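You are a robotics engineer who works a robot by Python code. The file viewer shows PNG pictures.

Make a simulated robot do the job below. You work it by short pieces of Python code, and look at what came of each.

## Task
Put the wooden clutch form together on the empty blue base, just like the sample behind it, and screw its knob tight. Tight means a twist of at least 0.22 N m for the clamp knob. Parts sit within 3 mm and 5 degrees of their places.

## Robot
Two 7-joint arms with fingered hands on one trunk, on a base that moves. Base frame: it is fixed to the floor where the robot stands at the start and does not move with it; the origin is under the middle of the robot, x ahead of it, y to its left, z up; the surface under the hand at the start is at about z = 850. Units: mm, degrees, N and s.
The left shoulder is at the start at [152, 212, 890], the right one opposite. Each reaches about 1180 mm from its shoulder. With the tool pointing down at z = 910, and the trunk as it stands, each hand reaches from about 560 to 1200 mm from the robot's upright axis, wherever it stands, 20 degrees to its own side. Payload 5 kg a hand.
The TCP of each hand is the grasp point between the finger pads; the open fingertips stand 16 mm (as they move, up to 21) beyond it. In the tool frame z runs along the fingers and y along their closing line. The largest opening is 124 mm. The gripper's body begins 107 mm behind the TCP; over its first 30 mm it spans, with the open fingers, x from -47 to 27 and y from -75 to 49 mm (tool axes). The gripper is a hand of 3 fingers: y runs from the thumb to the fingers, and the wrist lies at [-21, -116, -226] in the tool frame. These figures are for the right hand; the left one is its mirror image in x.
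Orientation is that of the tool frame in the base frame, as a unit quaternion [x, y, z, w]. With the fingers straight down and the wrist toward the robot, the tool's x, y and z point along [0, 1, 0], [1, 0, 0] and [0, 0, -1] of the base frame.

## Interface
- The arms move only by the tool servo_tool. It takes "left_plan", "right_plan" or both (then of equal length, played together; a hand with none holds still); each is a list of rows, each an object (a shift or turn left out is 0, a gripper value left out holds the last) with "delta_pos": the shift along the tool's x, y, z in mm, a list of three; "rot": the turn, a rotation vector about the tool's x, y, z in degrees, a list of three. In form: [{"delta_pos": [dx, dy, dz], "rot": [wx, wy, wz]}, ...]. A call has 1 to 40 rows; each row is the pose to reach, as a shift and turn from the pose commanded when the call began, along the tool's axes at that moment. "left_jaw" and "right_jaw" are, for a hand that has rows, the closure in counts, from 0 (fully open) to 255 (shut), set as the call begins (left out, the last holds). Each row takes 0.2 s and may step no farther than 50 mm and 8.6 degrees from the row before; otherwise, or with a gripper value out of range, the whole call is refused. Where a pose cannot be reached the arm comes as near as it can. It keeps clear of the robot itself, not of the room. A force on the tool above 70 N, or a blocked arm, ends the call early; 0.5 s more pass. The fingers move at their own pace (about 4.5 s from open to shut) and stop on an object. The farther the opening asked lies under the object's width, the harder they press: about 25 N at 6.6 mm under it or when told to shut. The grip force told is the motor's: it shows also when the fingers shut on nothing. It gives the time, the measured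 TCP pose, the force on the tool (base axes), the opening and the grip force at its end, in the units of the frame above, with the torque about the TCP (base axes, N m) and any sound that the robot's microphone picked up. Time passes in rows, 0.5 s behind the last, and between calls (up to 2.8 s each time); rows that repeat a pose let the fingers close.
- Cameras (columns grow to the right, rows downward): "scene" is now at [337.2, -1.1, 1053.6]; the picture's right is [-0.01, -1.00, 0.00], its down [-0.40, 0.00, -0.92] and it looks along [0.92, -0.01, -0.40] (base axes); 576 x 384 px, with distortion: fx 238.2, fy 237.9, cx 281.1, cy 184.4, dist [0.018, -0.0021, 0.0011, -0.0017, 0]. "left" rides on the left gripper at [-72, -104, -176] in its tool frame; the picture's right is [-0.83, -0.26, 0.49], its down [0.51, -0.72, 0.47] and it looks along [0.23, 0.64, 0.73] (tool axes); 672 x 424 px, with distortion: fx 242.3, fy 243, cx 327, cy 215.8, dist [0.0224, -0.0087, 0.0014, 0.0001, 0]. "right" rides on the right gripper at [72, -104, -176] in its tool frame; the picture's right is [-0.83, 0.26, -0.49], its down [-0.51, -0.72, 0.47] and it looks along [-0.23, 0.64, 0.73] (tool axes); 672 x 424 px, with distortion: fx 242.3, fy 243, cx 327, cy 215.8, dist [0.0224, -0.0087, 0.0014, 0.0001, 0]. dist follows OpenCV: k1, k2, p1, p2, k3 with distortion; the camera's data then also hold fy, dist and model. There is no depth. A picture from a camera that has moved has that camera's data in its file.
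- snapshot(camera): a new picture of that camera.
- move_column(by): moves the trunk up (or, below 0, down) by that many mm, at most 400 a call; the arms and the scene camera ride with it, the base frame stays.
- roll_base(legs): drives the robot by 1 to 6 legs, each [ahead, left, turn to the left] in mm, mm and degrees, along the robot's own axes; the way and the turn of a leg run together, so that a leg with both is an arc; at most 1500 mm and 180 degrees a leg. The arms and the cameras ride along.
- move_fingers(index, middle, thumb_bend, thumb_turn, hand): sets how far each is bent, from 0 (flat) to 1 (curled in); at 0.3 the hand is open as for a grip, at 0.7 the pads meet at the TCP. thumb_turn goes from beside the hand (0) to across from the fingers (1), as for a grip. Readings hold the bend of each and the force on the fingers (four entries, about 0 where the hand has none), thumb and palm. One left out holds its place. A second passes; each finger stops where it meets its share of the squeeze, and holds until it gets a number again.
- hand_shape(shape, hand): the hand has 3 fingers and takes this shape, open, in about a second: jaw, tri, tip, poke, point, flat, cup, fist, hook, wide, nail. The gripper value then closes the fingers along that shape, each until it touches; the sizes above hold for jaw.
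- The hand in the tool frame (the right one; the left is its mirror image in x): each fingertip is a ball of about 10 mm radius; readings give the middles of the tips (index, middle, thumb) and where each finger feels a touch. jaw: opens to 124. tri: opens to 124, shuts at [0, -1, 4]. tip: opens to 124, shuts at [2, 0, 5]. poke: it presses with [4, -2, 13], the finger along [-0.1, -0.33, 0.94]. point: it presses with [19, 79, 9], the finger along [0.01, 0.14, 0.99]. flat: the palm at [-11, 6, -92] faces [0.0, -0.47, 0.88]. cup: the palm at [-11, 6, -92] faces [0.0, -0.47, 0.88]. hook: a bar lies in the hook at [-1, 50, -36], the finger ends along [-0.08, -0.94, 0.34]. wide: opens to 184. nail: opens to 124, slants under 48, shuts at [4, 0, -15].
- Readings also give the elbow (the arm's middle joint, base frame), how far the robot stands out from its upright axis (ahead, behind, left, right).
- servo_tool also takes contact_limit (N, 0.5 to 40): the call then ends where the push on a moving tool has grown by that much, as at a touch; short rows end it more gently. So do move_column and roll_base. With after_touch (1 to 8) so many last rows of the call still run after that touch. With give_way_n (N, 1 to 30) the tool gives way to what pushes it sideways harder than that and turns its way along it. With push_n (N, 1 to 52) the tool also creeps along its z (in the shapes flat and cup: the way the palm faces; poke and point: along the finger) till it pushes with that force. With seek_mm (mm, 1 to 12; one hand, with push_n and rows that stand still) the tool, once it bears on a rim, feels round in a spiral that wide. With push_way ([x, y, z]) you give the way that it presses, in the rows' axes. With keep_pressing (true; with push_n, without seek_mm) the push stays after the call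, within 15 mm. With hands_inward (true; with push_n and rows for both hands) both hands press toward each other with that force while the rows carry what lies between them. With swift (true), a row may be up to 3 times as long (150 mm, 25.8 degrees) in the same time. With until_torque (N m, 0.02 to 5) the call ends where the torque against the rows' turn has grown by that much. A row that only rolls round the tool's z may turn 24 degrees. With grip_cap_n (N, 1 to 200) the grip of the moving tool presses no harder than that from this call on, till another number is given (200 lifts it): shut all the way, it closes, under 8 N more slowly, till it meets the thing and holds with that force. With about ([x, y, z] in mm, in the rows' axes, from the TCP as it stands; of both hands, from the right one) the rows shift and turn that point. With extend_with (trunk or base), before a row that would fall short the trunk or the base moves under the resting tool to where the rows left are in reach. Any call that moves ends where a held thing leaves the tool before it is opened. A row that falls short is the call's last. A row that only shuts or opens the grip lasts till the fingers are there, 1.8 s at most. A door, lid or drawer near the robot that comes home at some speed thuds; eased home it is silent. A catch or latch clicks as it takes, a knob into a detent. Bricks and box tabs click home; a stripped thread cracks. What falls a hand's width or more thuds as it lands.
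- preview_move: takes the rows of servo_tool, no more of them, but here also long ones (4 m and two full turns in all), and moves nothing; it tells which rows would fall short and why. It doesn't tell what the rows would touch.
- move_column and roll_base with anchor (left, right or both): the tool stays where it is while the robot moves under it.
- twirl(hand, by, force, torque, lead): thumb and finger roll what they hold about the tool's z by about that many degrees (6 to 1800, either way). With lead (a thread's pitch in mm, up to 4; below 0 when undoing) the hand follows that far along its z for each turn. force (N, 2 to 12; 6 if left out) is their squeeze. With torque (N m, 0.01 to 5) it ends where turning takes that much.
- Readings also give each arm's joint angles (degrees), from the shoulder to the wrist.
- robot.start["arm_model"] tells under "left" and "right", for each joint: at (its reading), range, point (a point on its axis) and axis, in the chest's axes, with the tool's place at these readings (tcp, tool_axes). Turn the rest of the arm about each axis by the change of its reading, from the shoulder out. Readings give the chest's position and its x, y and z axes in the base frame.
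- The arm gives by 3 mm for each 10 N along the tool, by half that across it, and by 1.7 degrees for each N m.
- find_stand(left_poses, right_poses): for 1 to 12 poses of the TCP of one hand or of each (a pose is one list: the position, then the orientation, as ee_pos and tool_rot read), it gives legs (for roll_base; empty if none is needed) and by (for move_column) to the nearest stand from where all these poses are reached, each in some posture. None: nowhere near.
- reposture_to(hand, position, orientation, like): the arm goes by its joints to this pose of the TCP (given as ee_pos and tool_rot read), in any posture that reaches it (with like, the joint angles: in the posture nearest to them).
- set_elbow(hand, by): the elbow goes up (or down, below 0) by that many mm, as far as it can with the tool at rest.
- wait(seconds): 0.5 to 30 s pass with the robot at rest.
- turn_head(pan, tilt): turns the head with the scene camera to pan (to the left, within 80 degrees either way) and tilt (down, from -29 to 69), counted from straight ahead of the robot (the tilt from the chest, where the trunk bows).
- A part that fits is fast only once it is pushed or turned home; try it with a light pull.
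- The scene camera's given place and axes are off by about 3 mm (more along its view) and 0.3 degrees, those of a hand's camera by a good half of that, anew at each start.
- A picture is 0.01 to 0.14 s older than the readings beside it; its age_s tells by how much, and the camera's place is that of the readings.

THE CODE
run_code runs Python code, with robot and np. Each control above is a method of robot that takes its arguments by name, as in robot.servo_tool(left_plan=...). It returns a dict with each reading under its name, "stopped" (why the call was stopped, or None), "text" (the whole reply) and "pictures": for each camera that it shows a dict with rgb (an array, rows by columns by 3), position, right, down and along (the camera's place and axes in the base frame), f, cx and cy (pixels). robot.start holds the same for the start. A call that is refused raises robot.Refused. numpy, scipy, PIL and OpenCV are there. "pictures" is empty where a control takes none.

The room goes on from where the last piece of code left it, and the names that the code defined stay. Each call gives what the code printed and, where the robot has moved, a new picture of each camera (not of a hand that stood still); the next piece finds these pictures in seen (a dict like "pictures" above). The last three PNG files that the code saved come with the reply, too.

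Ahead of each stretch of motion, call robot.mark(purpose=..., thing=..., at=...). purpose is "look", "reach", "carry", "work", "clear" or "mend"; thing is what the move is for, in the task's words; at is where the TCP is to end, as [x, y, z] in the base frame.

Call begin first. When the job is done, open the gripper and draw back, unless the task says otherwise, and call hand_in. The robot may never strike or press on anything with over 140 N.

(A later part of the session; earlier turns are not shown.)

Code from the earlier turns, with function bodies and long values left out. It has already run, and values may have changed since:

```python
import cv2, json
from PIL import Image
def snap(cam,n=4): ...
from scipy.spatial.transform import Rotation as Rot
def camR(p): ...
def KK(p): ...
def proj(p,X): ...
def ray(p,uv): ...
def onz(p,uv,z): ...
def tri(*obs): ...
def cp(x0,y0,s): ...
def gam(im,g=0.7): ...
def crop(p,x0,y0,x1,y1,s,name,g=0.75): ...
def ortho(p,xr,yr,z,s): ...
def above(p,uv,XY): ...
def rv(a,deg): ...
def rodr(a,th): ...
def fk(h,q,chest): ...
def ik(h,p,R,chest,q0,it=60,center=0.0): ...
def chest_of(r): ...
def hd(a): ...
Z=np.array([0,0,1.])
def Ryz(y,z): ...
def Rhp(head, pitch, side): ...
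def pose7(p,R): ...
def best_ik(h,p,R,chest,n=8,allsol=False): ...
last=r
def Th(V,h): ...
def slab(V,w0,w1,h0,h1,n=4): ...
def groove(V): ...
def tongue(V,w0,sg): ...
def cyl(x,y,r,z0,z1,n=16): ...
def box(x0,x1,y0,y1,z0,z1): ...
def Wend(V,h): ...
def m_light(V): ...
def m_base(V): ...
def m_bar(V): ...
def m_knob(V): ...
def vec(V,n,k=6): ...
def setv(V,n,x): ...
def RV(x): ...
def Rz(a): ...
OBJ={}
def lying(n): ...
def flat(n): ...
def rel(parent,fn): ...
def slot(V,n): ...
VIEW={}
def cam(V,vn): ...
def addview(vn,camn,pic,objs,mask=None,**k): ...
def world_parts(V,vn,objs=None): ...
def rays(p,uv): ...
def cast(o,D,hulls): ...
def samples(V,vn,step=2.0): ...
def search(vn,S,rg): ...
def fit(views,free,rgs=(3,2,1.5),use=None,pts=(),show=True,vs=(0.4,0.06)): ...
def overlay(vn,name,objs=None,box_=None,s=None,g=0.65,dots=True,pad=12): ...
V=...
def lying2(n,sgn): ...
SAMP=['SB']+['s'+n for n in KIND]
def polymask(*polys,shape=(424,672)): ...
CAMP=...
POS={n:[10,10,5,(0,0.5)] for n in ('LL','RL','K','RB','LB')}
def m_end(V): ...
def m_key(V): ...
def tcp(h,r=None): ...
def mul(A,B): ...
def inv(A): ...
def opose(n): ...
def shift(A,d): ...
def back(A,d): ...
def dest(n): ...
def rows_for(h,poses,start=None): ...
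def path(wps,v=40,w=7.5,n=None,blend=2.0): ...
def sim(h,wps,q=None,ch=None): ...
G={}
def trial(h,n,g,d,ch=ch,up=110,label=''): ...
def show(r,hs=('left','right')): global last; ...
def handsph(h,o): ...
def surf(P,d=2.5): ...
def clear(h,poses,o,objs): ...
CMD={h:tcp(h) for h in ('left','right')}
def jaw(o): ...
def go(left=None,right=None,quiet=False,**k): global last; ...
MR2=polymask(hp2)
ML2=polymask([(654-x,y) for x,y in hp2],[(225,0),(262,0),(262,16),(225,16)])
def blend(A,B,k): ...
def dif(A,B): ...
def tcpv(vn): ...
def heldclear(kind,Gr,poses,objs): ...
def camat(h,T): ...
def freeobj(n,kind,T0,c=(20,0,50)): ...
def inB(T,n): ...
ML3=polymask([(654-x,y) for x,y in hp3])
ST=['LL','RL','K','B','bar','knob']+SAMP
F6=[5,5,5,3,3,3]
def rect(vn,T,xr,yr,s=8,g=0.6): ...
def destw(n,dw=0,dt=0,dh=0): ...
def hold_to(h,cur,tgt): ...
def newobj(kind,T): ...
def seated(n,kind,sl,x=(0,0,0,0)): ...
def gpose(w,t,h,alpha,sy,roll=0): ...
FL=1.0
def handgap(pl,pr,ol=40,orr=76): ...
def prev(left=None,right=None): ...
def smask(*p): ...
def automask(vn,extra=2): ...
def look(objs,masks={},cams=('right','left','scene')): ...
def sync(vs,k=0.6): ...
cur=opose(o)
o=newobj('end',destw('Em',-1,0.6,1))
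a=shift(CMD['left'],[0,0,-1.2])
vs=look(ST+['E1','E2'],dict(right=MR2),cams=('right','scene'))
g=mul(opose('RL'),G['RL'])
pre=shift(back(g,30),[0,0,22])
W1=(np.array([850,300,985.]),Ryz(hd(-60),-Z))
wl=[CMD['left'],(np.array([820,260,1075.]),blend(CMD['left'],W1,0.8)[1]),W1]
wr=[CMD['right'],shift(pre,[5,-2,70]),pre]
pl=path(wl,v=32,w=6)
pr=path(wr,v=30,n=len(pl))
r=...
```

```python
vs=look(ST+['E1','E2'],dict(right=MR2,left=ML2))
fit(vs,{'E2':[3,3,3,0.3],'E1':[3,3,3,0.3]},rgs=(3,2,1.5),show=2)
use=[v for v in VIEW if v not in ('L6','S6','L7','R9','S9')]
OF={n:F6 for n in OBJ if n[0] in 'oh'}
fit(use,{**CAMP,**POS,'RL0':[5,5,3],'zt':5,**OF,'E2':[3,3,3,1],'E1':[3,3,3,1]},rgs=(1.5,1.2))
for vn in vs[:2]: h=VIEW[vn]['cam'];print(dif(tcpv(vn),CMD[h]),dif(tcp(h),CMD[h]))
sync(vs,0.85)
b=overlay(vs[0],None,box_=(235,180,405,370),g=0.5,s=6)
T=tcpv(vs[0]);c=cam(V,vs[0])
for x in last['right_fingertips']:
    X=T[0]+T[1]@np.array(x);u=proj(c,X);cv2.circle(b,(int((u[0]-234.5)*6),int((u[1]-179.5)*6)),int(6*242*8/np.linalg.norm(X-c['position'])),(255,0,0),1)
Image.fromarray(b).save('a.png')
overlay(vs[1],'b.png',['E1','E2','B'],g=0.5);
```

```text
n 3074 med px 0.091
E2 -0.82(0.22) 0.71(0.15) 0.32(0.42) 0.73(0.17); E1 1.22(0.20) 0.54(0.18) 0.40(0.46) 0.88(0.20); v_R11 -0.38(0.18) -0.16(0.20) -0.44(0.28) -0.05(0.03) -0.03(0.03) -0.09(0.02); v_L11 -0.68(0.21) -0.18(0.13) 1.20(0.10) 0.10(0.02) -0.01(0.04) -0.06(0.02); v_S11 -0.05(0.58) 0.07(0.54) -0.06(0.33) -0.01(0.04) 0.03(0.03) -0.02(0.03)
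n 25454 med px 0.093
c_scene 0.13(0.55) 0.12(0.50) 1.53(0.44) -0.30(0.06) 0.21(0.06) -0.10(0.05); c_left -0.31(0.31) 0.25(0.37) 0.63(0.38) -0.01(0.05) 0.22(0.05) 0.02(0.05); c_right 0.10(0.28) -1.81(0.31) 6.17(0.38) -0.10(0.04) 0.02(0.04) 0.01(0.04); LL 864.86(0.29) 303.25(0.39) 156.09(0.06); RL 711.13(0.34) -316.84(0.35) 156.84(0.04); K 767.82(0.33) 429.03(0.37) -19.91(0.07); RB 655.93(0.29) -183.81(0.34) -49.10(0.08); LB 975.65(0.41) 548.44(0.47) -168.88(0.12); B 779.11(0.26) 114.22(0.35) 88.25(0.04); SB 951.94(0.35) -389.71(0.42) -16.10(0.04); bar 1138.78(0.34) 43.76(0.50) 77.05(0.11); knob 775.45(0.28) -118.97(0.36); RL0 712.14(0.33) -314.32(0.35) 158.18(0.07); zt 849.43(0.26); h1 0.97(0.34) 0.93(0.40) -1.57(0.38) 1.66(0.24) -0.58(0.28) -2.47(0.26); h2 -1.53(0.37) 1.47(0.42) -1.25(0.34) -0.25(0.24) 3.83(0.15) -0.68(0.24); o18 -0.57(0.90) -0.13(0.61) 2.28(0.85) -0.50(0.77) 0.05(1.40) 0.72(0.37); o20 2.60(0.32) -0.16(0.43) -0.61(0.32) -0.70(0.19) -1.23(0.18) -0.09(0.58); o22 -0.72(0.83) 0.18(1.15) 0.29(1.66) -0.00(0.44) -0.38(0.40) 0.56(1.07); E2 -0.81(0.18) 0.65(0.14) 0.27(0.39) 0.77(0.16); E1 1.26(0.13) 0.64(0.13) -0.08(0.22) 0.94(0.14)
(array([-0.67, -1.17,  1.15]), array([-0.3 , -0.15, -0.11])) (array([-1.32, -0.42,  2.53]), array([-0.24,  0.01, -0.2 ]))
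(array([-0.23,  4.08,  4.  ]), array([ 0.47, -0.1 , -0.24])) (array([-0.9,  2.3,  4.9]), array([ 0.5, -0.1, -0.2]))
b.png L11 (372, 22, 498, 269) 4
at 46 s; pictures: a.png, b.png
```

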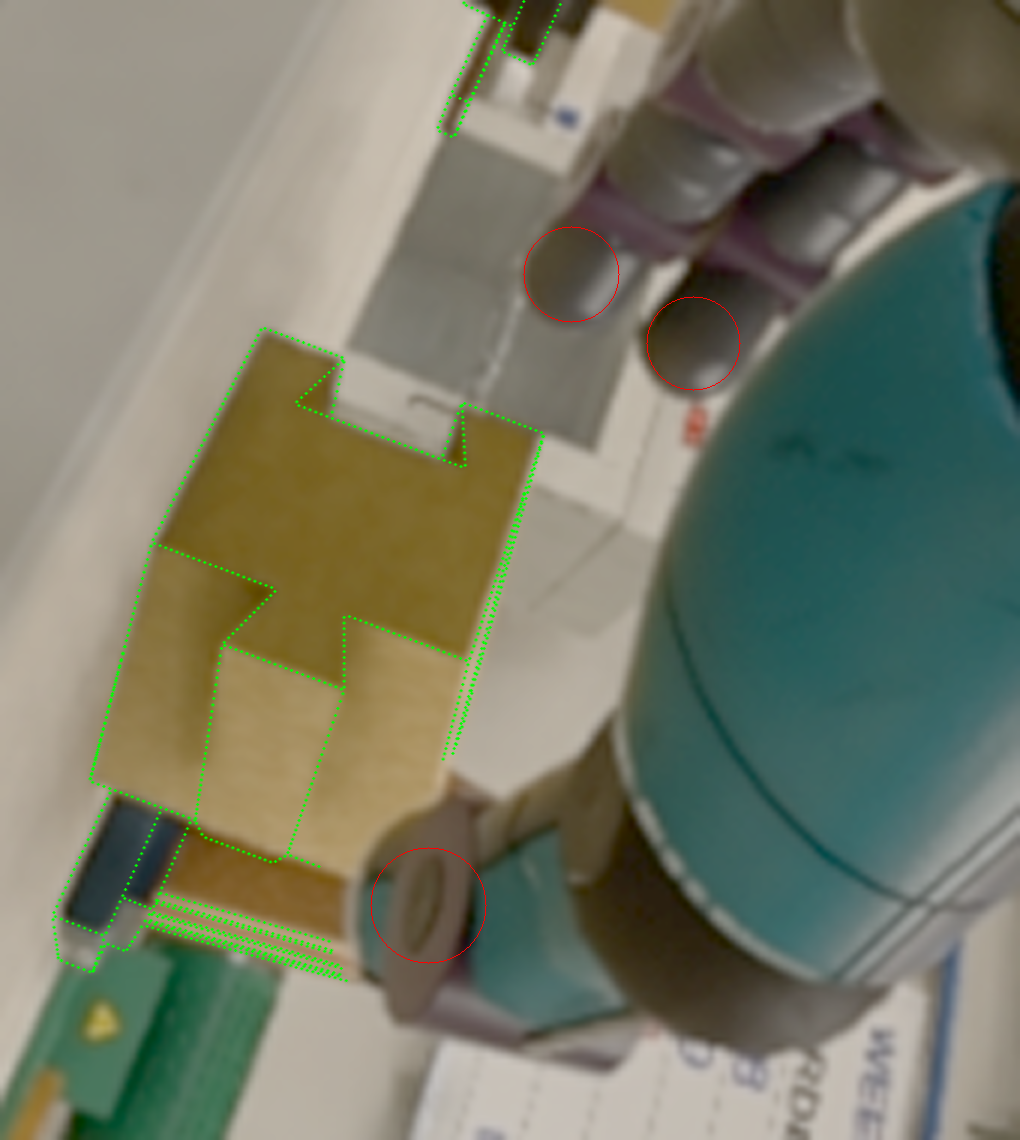

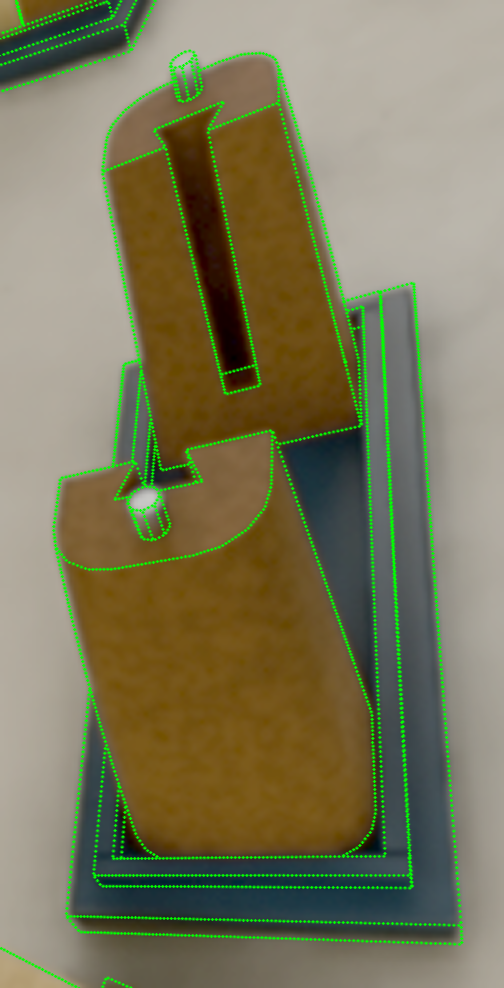

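```python
G['RL']=gpose(24,-3.2,108,75,-1)
g=mul(opose('RL'),G['RL'])
pr=path([CMD['right'],shift(back(g,12),[0,0,3]),g],v=12)
print(clear('right',pr,76,['RL']))
r=go(right=pr)
vs=look(ST+['E1','E2'],dict(right=MR2),cams=('right',))
fit(vs,{},rgs=(3,2,1.5),show=2);print(dif(tcpv(vs[0]),CMD['right']));sync(vs,0.5)
def tipsin(h,T,o,y=31):
    A=mul(inv(o),T);tp=np.array([[8.6,y,5],[-15.3,y,5],[0.2,-y,3.6]]);tp[:,0]*=1 if h=='right' else -1;return tp@A[1].T+A[0]
print(tipsin('right',CMD['right'],opose('RL')),tipsin('right',tcpv(vs[0]),opose('RL')))
```

```text
{'RL': (5.3, 5, [0.0, -41.0, -20.0]), 'table': (2.6, 5, [9.0, 48.0, 7.0])}
t 47.5 stopped: None
right [598.6, -294.1, 872.5] F [0.1, -0.7, -0.1] T [-0.03, -0.01, 0.0] w 76.3 gf 0.1 ff [0.0, 0.1, 0.0, 0.1, 0.1, 0.0] 
   tips [[9.0, 48.1, 5.7], [-15.6, 48.7, 5.5], [0.4, -49.2, 5.0]] q [11.5, 58.6, -33.7, 123.4, -53.3, -31.9, 15.0] el [42.7, -607.3, 1049.5]
  >> right joints allow a turn about the tool's z of: [250.0, -130.0]
    right meas-cmd [-0.09  0.74 -0.15] [ 0.03 -0.04  0.14]
n 355 med px 0.116
v_R12 0.11(0.36) 0.29(0.32) 0.05(0.54) -0.02(0.06) 0.01(0.07) 0.12(0.06)
(array([-0.38, -0.36, -1.37]), array([0.12, 0.05, 0.09]))
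[[ -6.97 -11.99 110.24]
 [ -6.95  11.09 104.04]
 [ 55.04  -3.56 109.36]] [[ -6.54 -12.85 110.41]
 [ -6.51  10.22 104.19]
 [ 55.47  -4.48 109.49]]
at 48 s; pictures: scene, right
```

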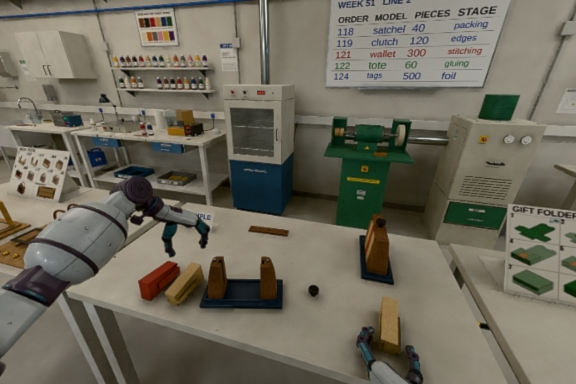

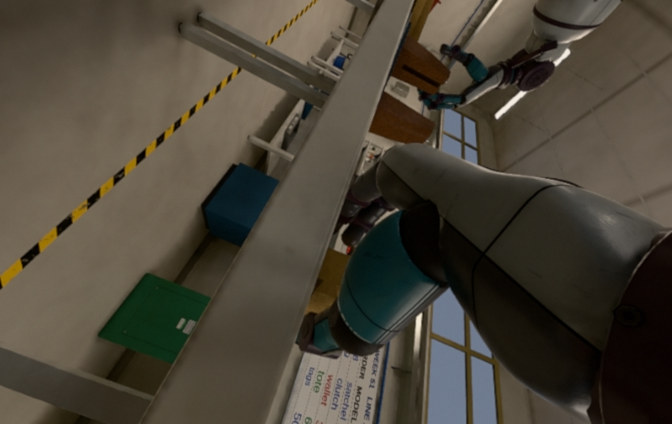

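```python
del VIEW['R12']
g=shift(CMD['right'],[0,0,0.4])
r=go(right=[g]*8,right_jaw=255)
```

```text
t 50.7 stopped: None
right [598.5, -294.3, 872.5] F [-0.7, 0.1, 0.1] T [-0.02, 0.01, -0.03] w 42.3 gf 25.0 ff [15.0, 8.8, 0.0, 0.1, 23.9, 0.0] 
   tips [[8.1, 29.4, 5.1], [-15.0, 30.5, 3.5], [0.4, -33.8, 3.0]] q [11.5, 58.6, -33.7, 123.4, -53.3, -32.0, 14.9] el [42.7, -607.3, 1049.5]
  >> left_mean force: [-0.02, 0.11, 0.0]
  >> right_mean force: [-0.08, -0.35, -0.04]
  >> right_touch: [[7.9, 23.8, 5.2], [-14.8, 22.9, 3.9], [-0.1, -27.4, 2.5]]
  >> right joints allow a turn about the tool's z of: [250.0, -130.0]
    right meas-cmd [-0.05  0.53 -0.08] [-0.1  -0.03  0.01]
at 51 s; pictures: scene, right
```

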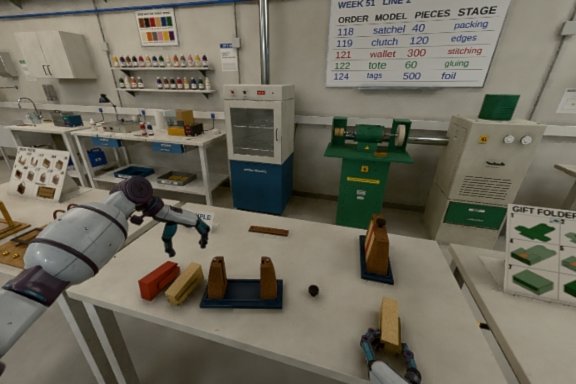

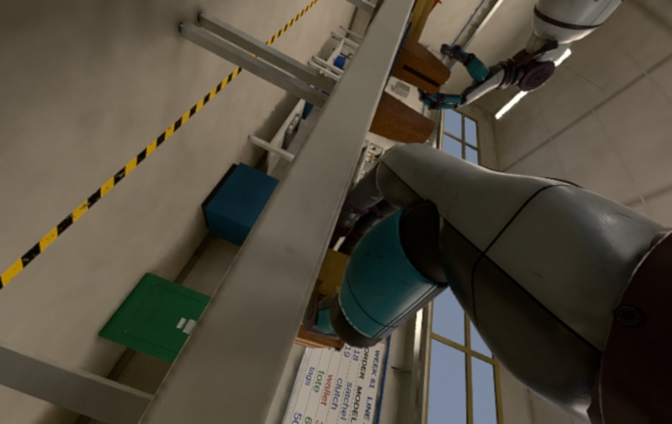

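```python
G['RL']=mul(inv(opose('RL')),CMD['right'])
e=mul(destw('Lm',14,0.6,110),G['RL'])
wr=[CMD['right'],shift(CMD['right'],[12,4,90]),shift(e,[-70,-8,5]),e]
pr=path(wr,v=32,w=6);print(len(pr))
hc=heldclear('light',G['RL'],pr,['knob','E1','E2','B']);print(hc,clear('right',pr,44,['E1','E2','sbar']),handgap([CMD['left']]*len(pr),pr,76,44))
if prev(right=pr) and hc['E2'][0]>10:
    robot.mark(purpose='carry',thing='light side piece of the clutch form',at=list(map(float,mul(destw('Lm',0,0,35),G['RL'])[0])))
    r=go(right=pr)
```

```text
24
{'knob': (np.float64(59.6), 10), 'E1': (np.float64(67.3), 23), 'E2': (np.float64(0.2), 17), 'B': (np.float64(72.4), 15), 'z': [857, 879, 910, 930, 935, 931, 928, 926, 924, 923, 923, 924, 926, 929, 933, 938, 945, 952, 961, 971, 976, 976, 975, 974]} {'table': (11.0, 0, [9.0, 32.0, 7.0])} [547, 542, 535, 524, 506, 483, 461, 439, 417, 395, 373, 352, 331, 309, 288, 267, 246, 225, 204, 184, 163, 142, 128, 123]
every row is in reach
at 51 s; pictures: scene
```

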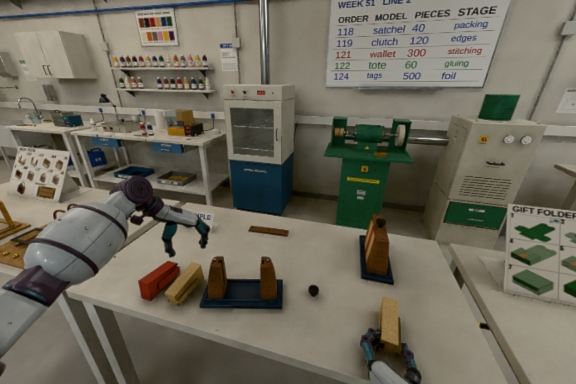

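```python
wr=[CMD['right'],shift(CMD['right'],[12,4,90]),shift(e,[-50,-130,50]),shift(e,[0,0,55]),e]
pr=path(wr,v=34,w=6.5);print(len(pr))
hc=heldclear('light',G['RL'],pr,['knob','E1','E2','B']);print(hc,clear('right',pr,44,['E1','E2','sbar']))
if prev(right=pr) and hc['E2'][0]>10:
    robot.mark(purpose='carry',thing='light side piece of the clutch form',at=list(map(float,mul(destw('Lm',0,0,35),G['RL'])[0])))
    r=go(right=pr)
```

```text
26
{'knob': (np.float64(85.2), 11), 'E1': (np.float64(67.3), 24), 'E2': (np.float64(14.9), 24), 'B': (np.float64(100.9), 25), 'z': [858, 882, 913, 933, 937, 937, 937, 937, 939, 942, 945, 950, 956, 964, 973, 983, 995, 1008, 1019, 1025, 1026, 1028, 1024, 1006, 983, 974]} {'table': (11.6, 0, [9.0, 32.0, 7.0])}
every row is in reach
t 56.4 stopped: None
right [773.9, 85.4, 1088.4] F [0.3, 0.1, -1.8] T [-0.01, -0.02, 0.05] w 41.7 gf 25.2 ff [15.2, 8.4, 0.0, 0.1, 23.5, 0.0] 
   tips [[8.1, 29.4, 5.1], [-15.0, 29.5, 4.9], [0.4, -33.8, 3.0]] q [91.6, 13.2, -57.2, 63.5, 96.4, -88.0, -37.5] el [501.7, -290.3, 1191.8]
  >> right_touch: [[7.7, 23.3, 4.2], [-15.1, 23.0, 5.5], [0.2, -27.2, 3.4]]
  >> right joints allow a turn about the tool's z of: [190.0, -50.0]
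    right meas-cmd [-1.68  1.23  1.02] [ 0.16 -0.44 -0.09]
at 56 s; pictures: scene, right
```

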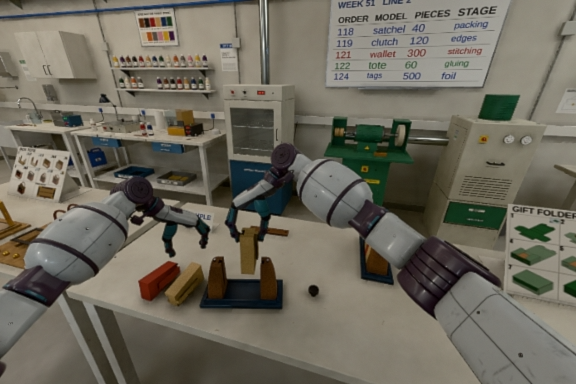

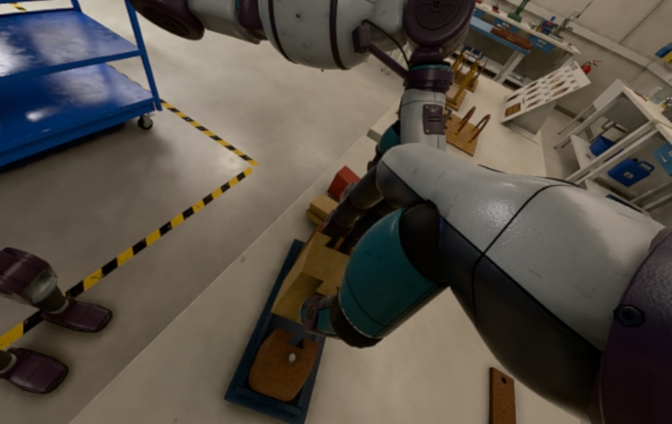

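```python
hp4=[(319,232),(335,203),(347,185),(360,180),(375,165),(390,145),(420,141),(500,170),(590,188),(672,222),(672,424),(560,424),(480,345),(445,292),(383,342),(360,349),(335,338),(308,332),(300,315),(304,300),(318,293),(337,294),(348,255),(335,250)]
MR4=polymask(hp4);ML4=polymask([(654-x,y) for x,y in hp4])
ST=['LL','K','B','bar','knob','E1','E2']+SAMP
o=newobj('light',mul(tcp('right'),inv(G['RL'])))
vs=look(ST+[o],dict(right=MR4,left=ML2))
fit(vs,{o:F6},rgs=(4,3,2,1.5,1.2),show=2);print(inB(opose(o),'Lm'))
overlay(vs[0],'a.png',[o,'E2'],g=0.5);overlay(vs[1],'b.png',[o,'E2'],g=0.5);overlay(vs[2],'c.png',[o,'B','E1']);
```

```text
n 2511 med px 0.086
o24 -0.12(0.09) -0.57(0.17) 0.21(0.18) 0.33(0.12) 1.42(0.07) -0.30(0.14); v_R13 0.27(0.27) 0.40(0.34) 0.35(0.21) -0.03(0.04) -0.02(0.03) -0.04(0.04); v_L13 -0.40(0.17) -0.63(0.14) 0.84(0.10) 0.03(0.02) 0.00(0.03) -0.03(0.02); v_S13 0.18(0.58) 0.08(0.60) -0.11(0.50) 0.00(0.04) 0.02(0.04) 0.00(0.04)
(array([ 15.2 ,   2.68, 111.43]), array([ 1.  , -0.46, -0.39]))
a.png R13 (236, 220, 337, 412) 5
b.png L13 (352, 0, 473, 150) 6
c.png S13 (186, 215, 294, 321) 9
at 56 s; pictures: a.png, b.png, c.png
```

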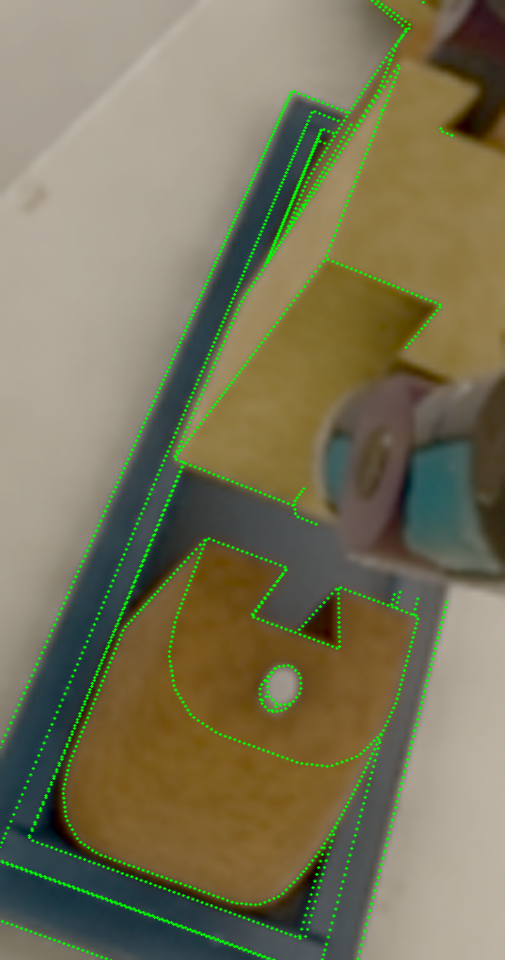

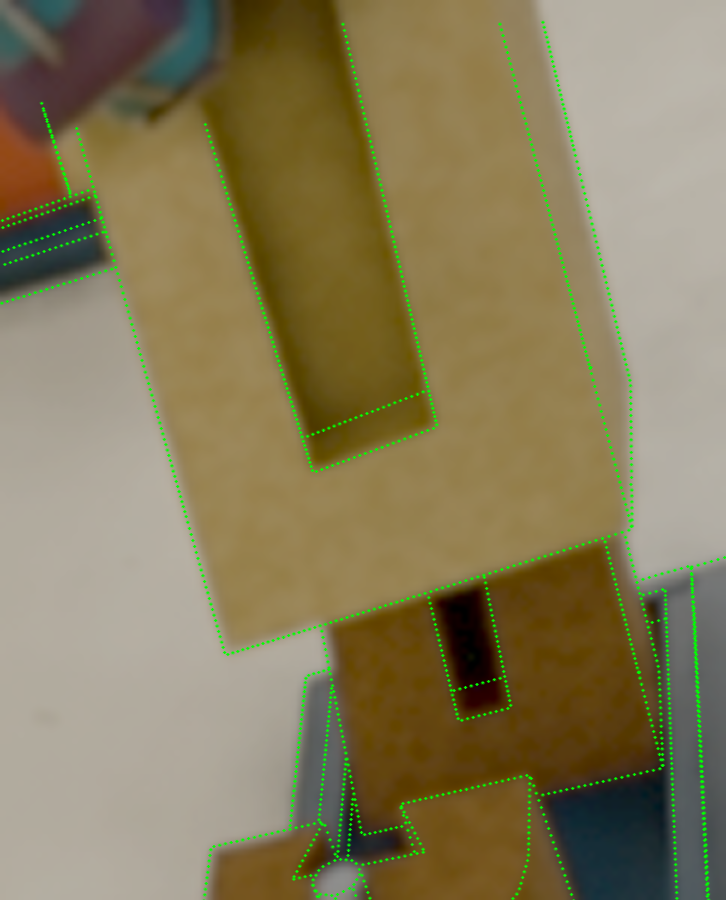

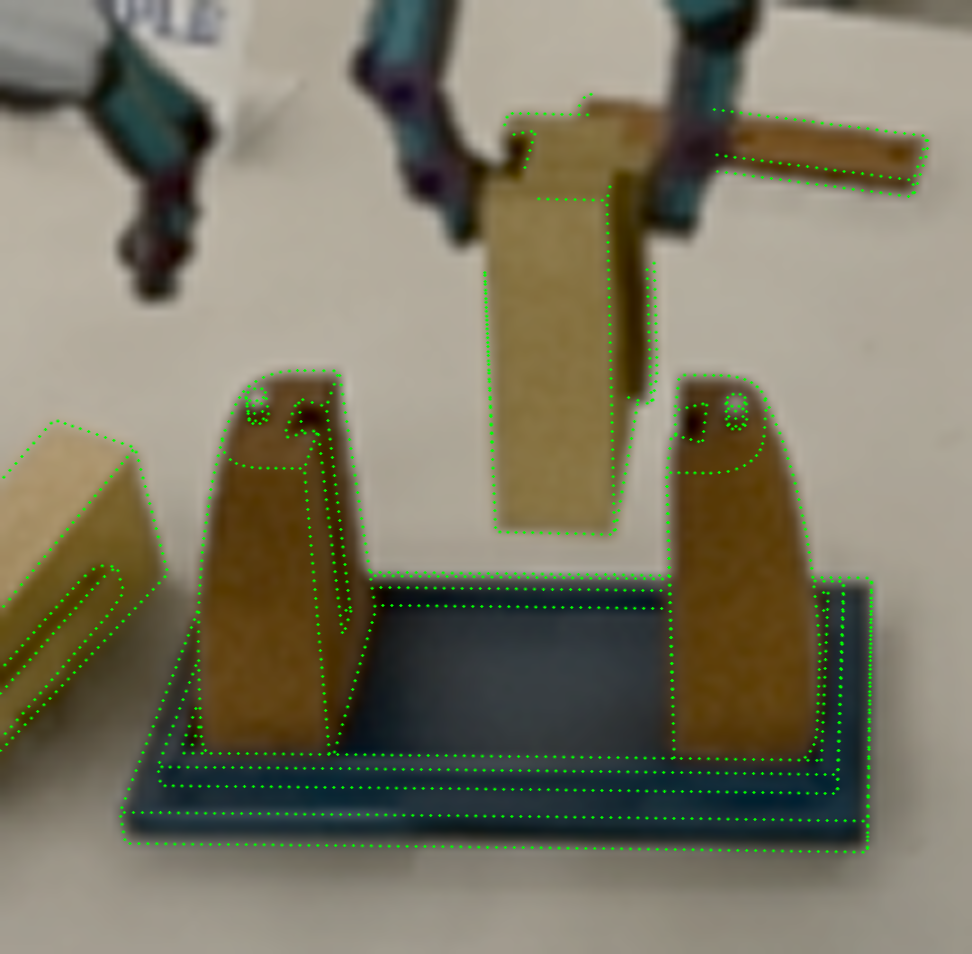

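```python
def beside(E,gap,z,dt=0): return mul(opose(E),(np.array([-V['Wl']-gap,dt,z]),np.eye(3)))
def relE(E,T):
    A=mul(inv(opose(E)),T);return 'gap/t/z at tongue foot',A[0]+A[1]@[V['Wl'],0,30.5]-[0,0,30.5],Rot.from_matrix(A[1]).as_rotvec(degrees=True)
sync(vs);cur=opose(o)
tg=beside('E2',0.8,99)
r=go(right=path([CMD['right'],hold_to('right',cur,tg)],v=6))
def measure(kind,T,masks,cams=('right','left','scene'),extra={}):
    o=newobj(kind,T);vs=look(ST+[o],masks,cams)
    fit(vs,{o:F6,**extra},rgs=(3,2,1.5,1.2));return o,vs
o,vs=measure('light',tg,dict(right=MR4,left=ML2),extra={'E2':[1,1,1]});print(relE('E2',opose(o)))
overlay(vs[0],'a.png',[o,'E2'],g=0.5);overlay(vs[2],'c.png',[o,'B','E1']);
```

```text
t 57.9 stopped: None
right [775.0, 71.5, 1076.9] F [-0.6, 1.0, -1.4] T [0.01, 0.01, -0.03] w 41.1 gf 24.4 ff [14.1, 8.9, 0.1, 0.0, 23.0, 0.1] 
   tips [[8.1, 29.4, 5.1], [-16.5, 30.1, 5.4], [0.4, -33.8, 3.0]] q [90.8, 14.2, -57.2, 64.1, 95.9, -88.3, -38.8] el [503.4, -299.6, 1189.0]
  >> right_touch: [[7.9, 22.9, 4.5], [-16.2, 23.3, 5.7], [0.2, -27.2, 3.1]]
  >> right joints allow a turn about the tool's z of: [200.0, -50.0]
    right meas-cmd [0.45 1.05 0.78] [-0.04  0.32 -0.04]
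n 2466 med px 0.089
o25 1.22(0.09) -0.16(0.21) 0.31(0.21) -0.48(0.19) 0.16(0.07) -0.14(0.14); E2 -0.73(0.22) 0.59(0.20) 0.00(0.49)
('gap/t/z at tongue foot', array([-0.44,  1.06, 99.48]), array([-0.14, -0.48,  0.12]))
a.png R14 (239, 220, 337, 396) 5
c.png S14 (186, 218, 294, 321) 9
at 58 s; pictures: scene, right, a.png, c.png
```

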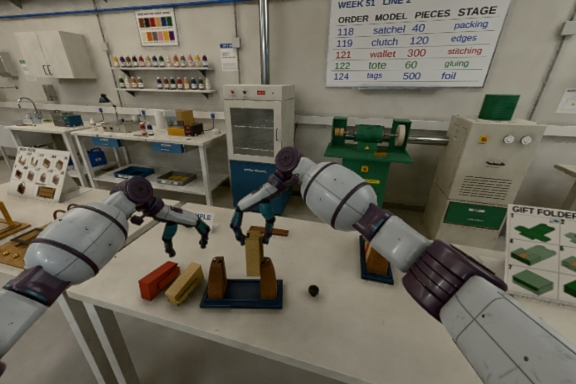

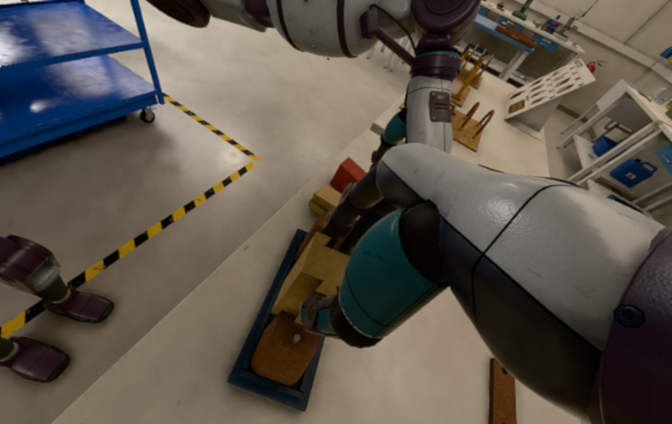

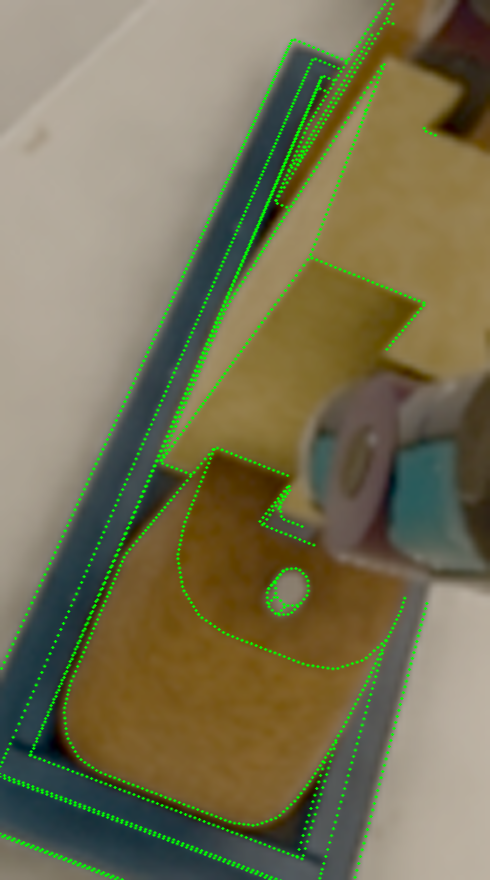

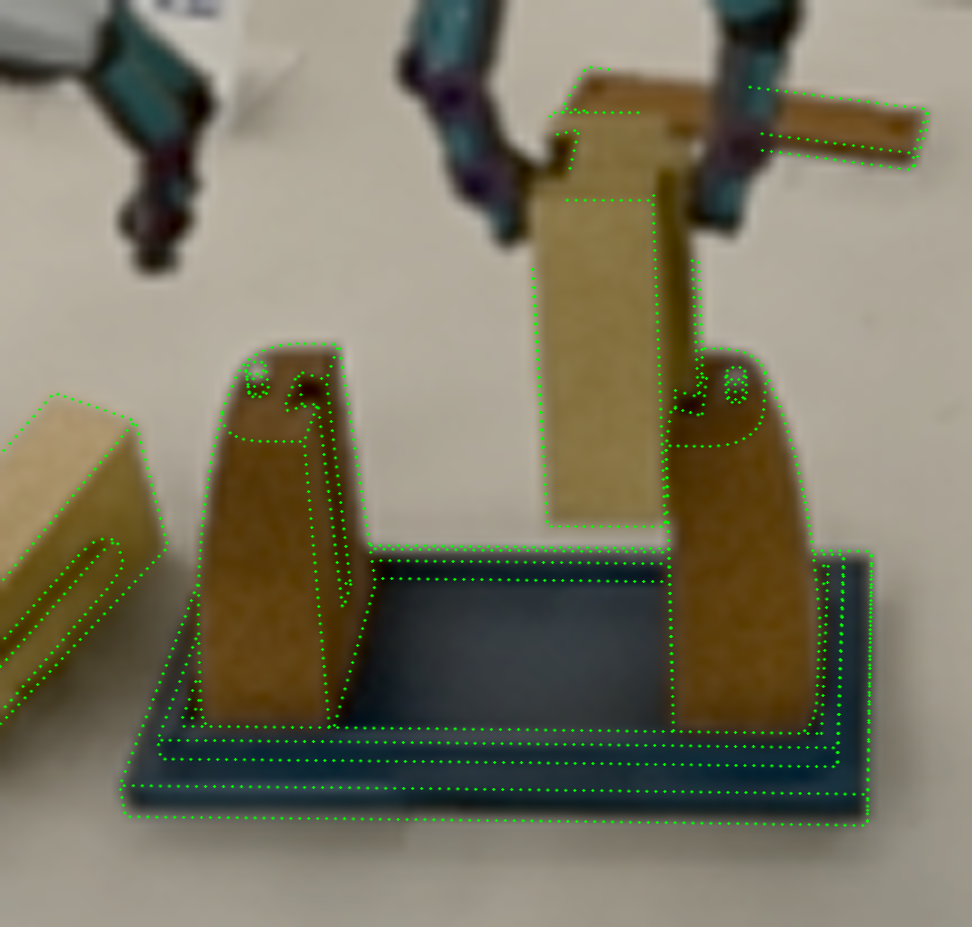

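```python
cur=opose(o)
robot.mark(purpose='work',thing='light side piece of the clutch form',at=list(map(float,hold_to('right',cur,beside('E2',0.6,40))[0])))
pr=[hold_to('right',cur,beside('E2',0.6,z)) for z in (98,96,94,92,89,86,82,77,72,67,62,57,52,47,43,41,40)]
r=go(right=pr,contact_limit=4)
o,vs=measure('light',mul(mul(CMD['right'],inv(pr[-1])),beside('E2',0.6,40)),dict(right=MR4,left=ML2),extra={'E2':[1,1,1]});print(relE('E2',opose(o)))
overlay(vs[1],'a.png',[o,'E2'],g=0.5);overlay(vs[2],'c.png',[o,'B','E1']);
```

```text
t 61.7 stopped: None
right [772.9, 70.9, 1019.5] F [-1.3, -0.4, -2.0] T [-0.08, 0.03, 0.01] w 41.1 gf 24.9 ff [14.2, 9.2, 0.0, 0.1, 23.8, 0.0] 
   tips [[8.1, 29.4, 5.1], [-16.5, 30.1, 5.4], [0.4, -33.8, 3.0]] q [86.8, 14.4, -57.4, 64.0, 93.8, -85.5, -41.8] el [493.4, -303.0, 1156.7]
  >> right_touch: [[7.1, 23.4, 5.5], [-16.0, 22.8, 5.4], [0.0, -27.0, 3.3]]
  >> right joints allow a turn about the tool's z of: [200.0, -50.0]
    right meas-cmd [-0.41  0.92  2.73] [-0.06  0.    0.03]
n 2169 med px 0.086
o26 0.32(0.08) -0.17(0.25) 1.45(0.24) 0.09(0.22) -0.25(0.08) -0.34(0.15); E2 -0.73(0.20) 0.29(0.24) -0.62(0.56)
('gap/t/z at tongue foot', array([-0.47, -0.02, 41.41]), array([0.25, 0.1 , 0.29]))
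a.png L15 (377, 0, 473, 151) 6
c.png S15 (186, 233, 294, 321) 11
at 62 s; pictures: scene, right, a.png, c.png
```

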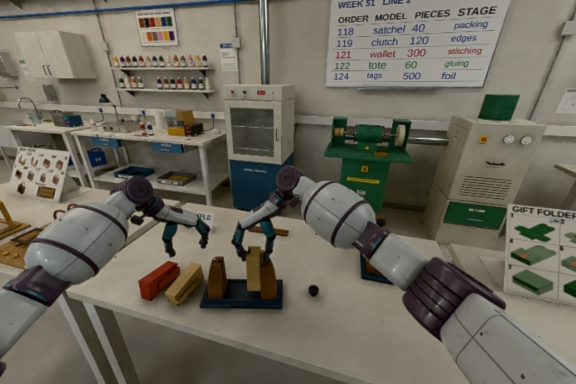

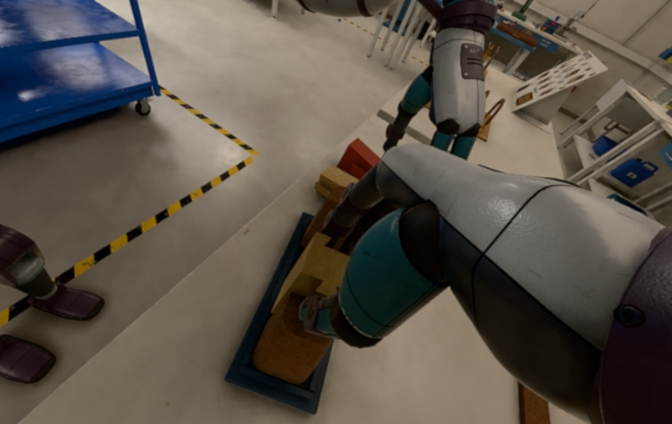

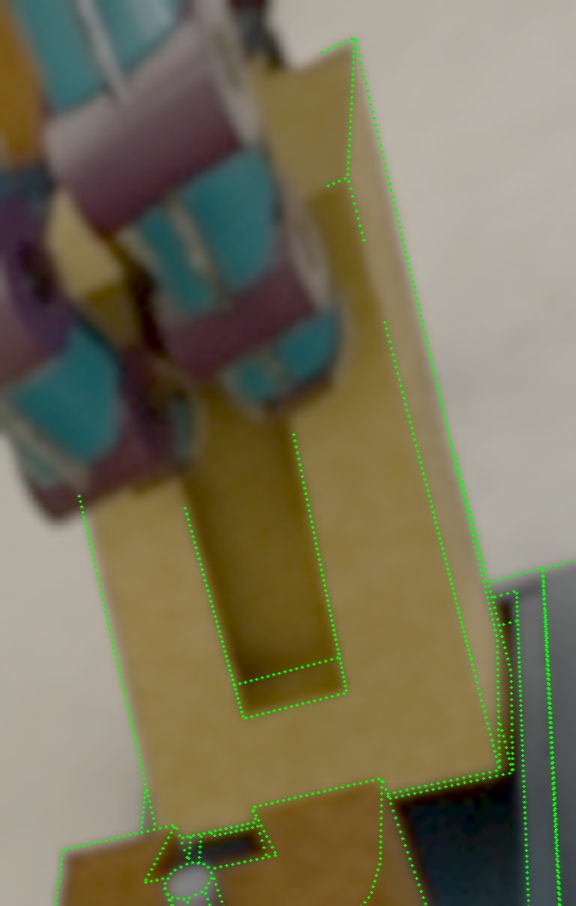

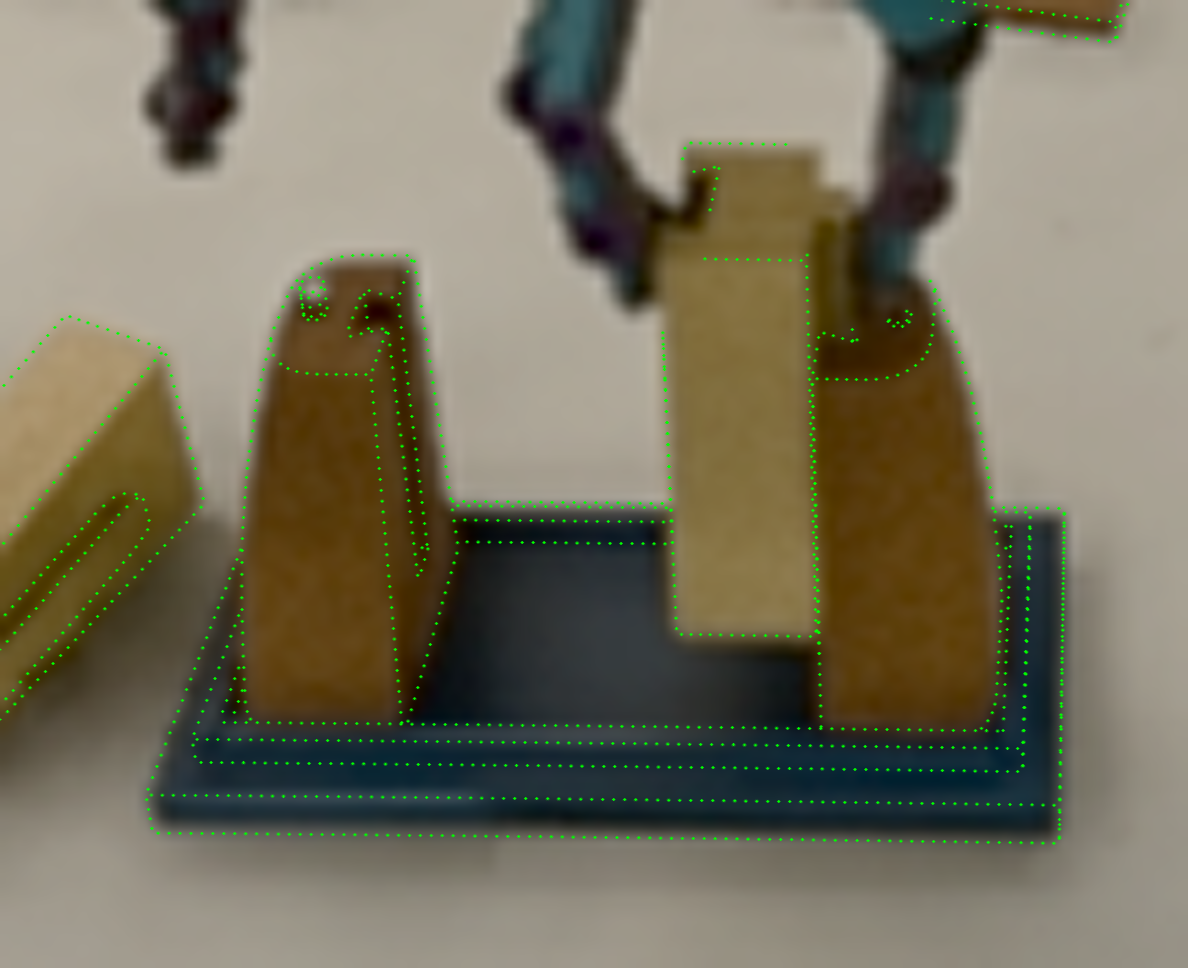

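```python
sync(vs)
a=shift(CMD['right'],[0,0,-1.5])
robot.mark(purpose='clear',thing='light side piece of the clutch form',at=list(map(float,a[0])))
r=go(right=[a]*4,right_jaw=jaw(66))
seated('M2','light','Lm',(-0.3,0.5,0,0.85));ST+=['M2']
vs=look(ST,dict(right=MR2|MR4,left=ML2))
fit(vs,{'M2':[2,2,2,2],'E2':[1,1,1]},rgs=(3,2,1.5,1.2))
overlay(vs[0],'a.png',['M2','E2'],g=0.5);overlay(vs[1],'b.png',['M2','E2'],g=0.5);
```

```text
t 63.0 stopped: None
right [773.0, 71.0, 1017.1] F [0.0, 0.0, -1.1] T [0.02, 0.01, -0.03] w 63.4 gf 0.0 ff [0.1, 0.1, 0.0, 0.0, 0.0, 0.0] 
   tips [[7.9, 41.3, 4.3], [-16.1, 42.0, 4.7], [-0.3, -44.6, 3.6]] q [87.2, 14.7, -58.4, 63.9, 94.6, -84.8, -41.9] el [489.5, -304.3, 1158.7]
  >> left_mean force: [0.24, 0.07, 0.04]
  >> right_mean force: [-0.1, -0.19, -0.6]
  >> right joints allow a turn about the tool's z of: [200.0, -50.0]
    right meas-cmd [-0.64  0.71  0.36] [-0.07 -0.04  0.05]
n 2193 med px 0.084
M2 0.01(0.21) -1.01(0.10) -0.72(0.19) 0.46(0.35); E2 -0.09(0.18) -0.55(0.11) -1.04(0.29)
a.png R16 (241, 240, 351, 394) 6
b.png L16 (382, 23, 473, 164) 7
at 63 s; pictures: scene, right, a.png, b.png
```

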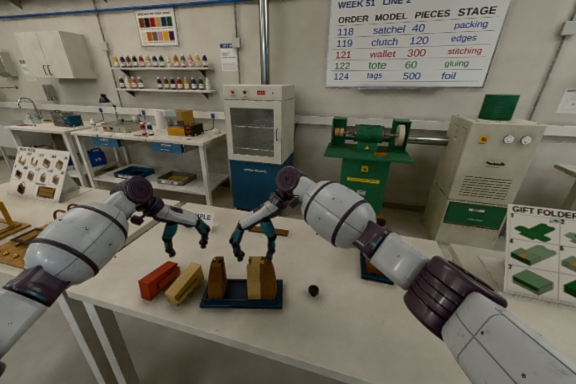

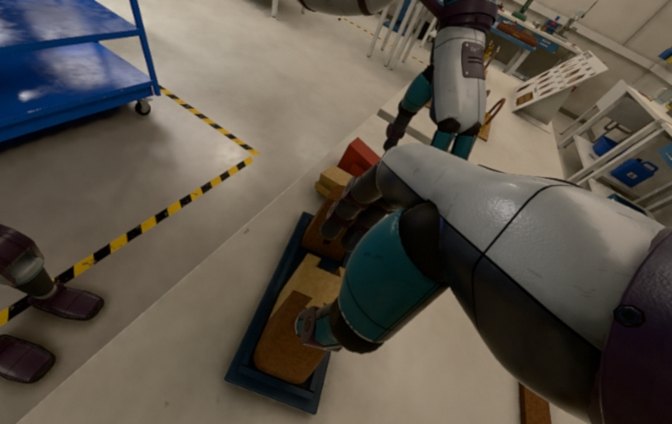

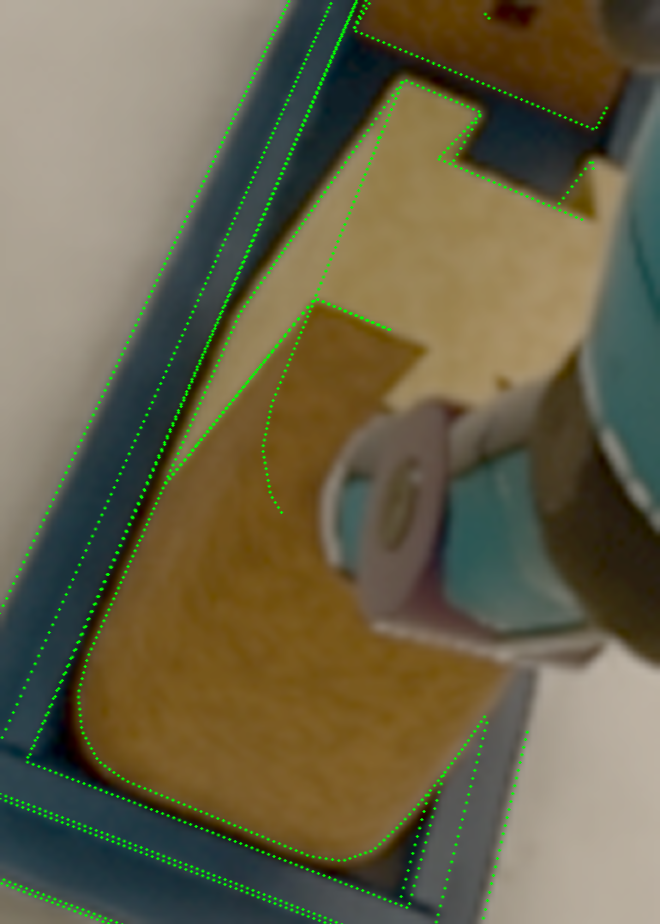

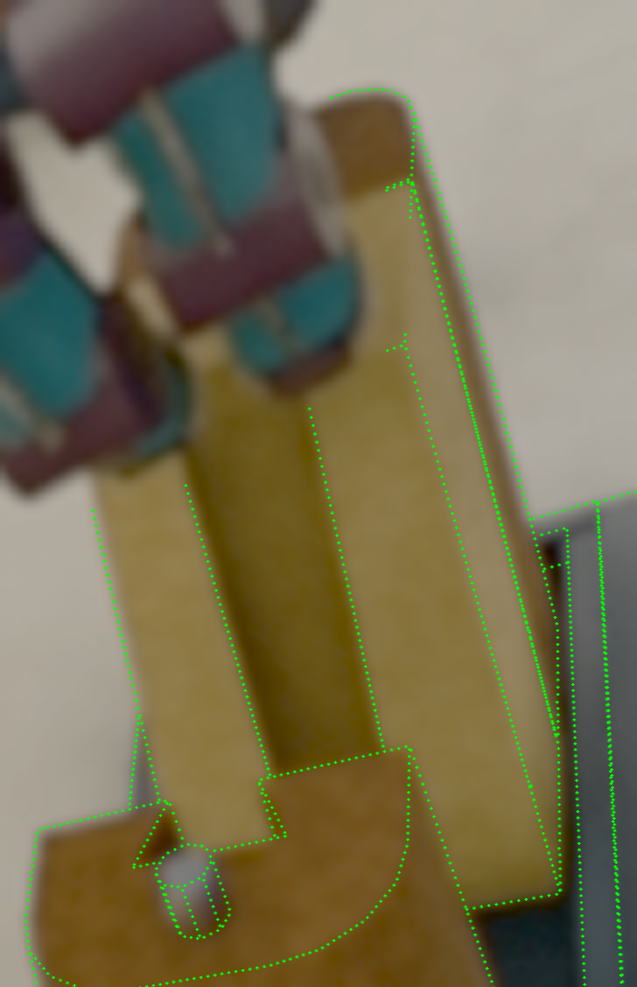

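```python
sync(vs,0.5)
G['LL']=gpose(24,3.2,110,73,-1)
gl=mul(opose('LL'),G['LL']);pre=shift(back(gl,30),[0,0,25])
W2=(np.array([845,-70,1015.]),Ryz(hd(60),-Z))
wr=[CMD['right'],shift(CMD['right'],[8,0,35]),(np.array([820,-50,1045.]),blend(CMD['right'],W2,0.8)[1]),W2]
wl=[CMD['left'],(np.array([740,335,965.]),blend(CMD['left'],gl,0.9)[1]),pre]
el=mul(destw('Lp',-12,0.6,110),G['LL'])
rest=[gl,shift(gl,[0,0,100]),(np.array([720,300,1110.]),blend(gl,el,0.5)[1]),shift(el,[0,0,55]),el,shift(el,[0,0,-70])]
sim('left',wl+rest)
pl=path(wl,v=32,w=7);pr=path(wr,v=25,n=len(pl));print(len(pl),len(pr))
print(clear('right',pr,66,['E2','M2','sbar']),clear('left',pl+[gl],76,['E1','LL','K','B']),min(handgap(pl,pr,76,66)))
prev(left=wl[1:]+rest)
prev(pl,pr)
```

```text
1 err 0.0 margin 29 [ 19.   6.  15. 113.  19. -34.  62.] elbow [ 83. 271. 841.] wrist [489. 361. 994.]
2 err 0.0 margin 19 [ 17.  -4.  17. 111.   7. -28.  73.] elbow [ 60. 192. 837.] wrist [471. 325. 936.]
3 err 0.0 margin 20 [ 18.  -2.  14. 105.   1. -23.  80.] elbow [ 74. 202. 837.] wrist [498. 313. 905.]
4 err 0.0 margin 22 [ 21.   2.  11. 115.  -4. -36.  88.] elbow [ 94. 240. 839.] wrist [ 498.  313. 1005.]
5 err 0.0 margin 28 [ 88.  79. -83. 111.  30.   6.  74.] elbow [ 165.  676. 1273.] wrist [ 548.  475. 1177.]
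6 err 0.0 margin 32 [116.  48. -94.  92. -65.  56. 121.] elbow [ 391.  545. 1354.] wrist [ 733.  264. 1366.]
7 err 0.0 margin 51 [109.  48. -91.  93. -69.  54. 120.] elbow [ 392.  546. 1316.] wrist [ 733.  264. 1311.]
8 err 0.0 margin 52 [102.  48. -89.  92. -73.  51. 118.] elbow [ 392.  544. 1274.] wrist [ 733.  264. 1241.]
22 22
{'E2': (3.1, 0, [0.0, -43.0, 6.0]), 'M2': (17.2, 0, [-16.0, 43.0, 7.0])} {'LL': (6.2, 22, [-0.0, -41.0, -20.0]), 'K': (12.9, 22, [-9.0, 50.0, -1.0]), 'B': (28.0, 22, [-0.0, -48.0, 6.0]), 'table': (1.9, 22, [16.0, 48.0, 7.0])} 124
every row is in reach
every row is in reach
at 63 s; pictures: scene
```

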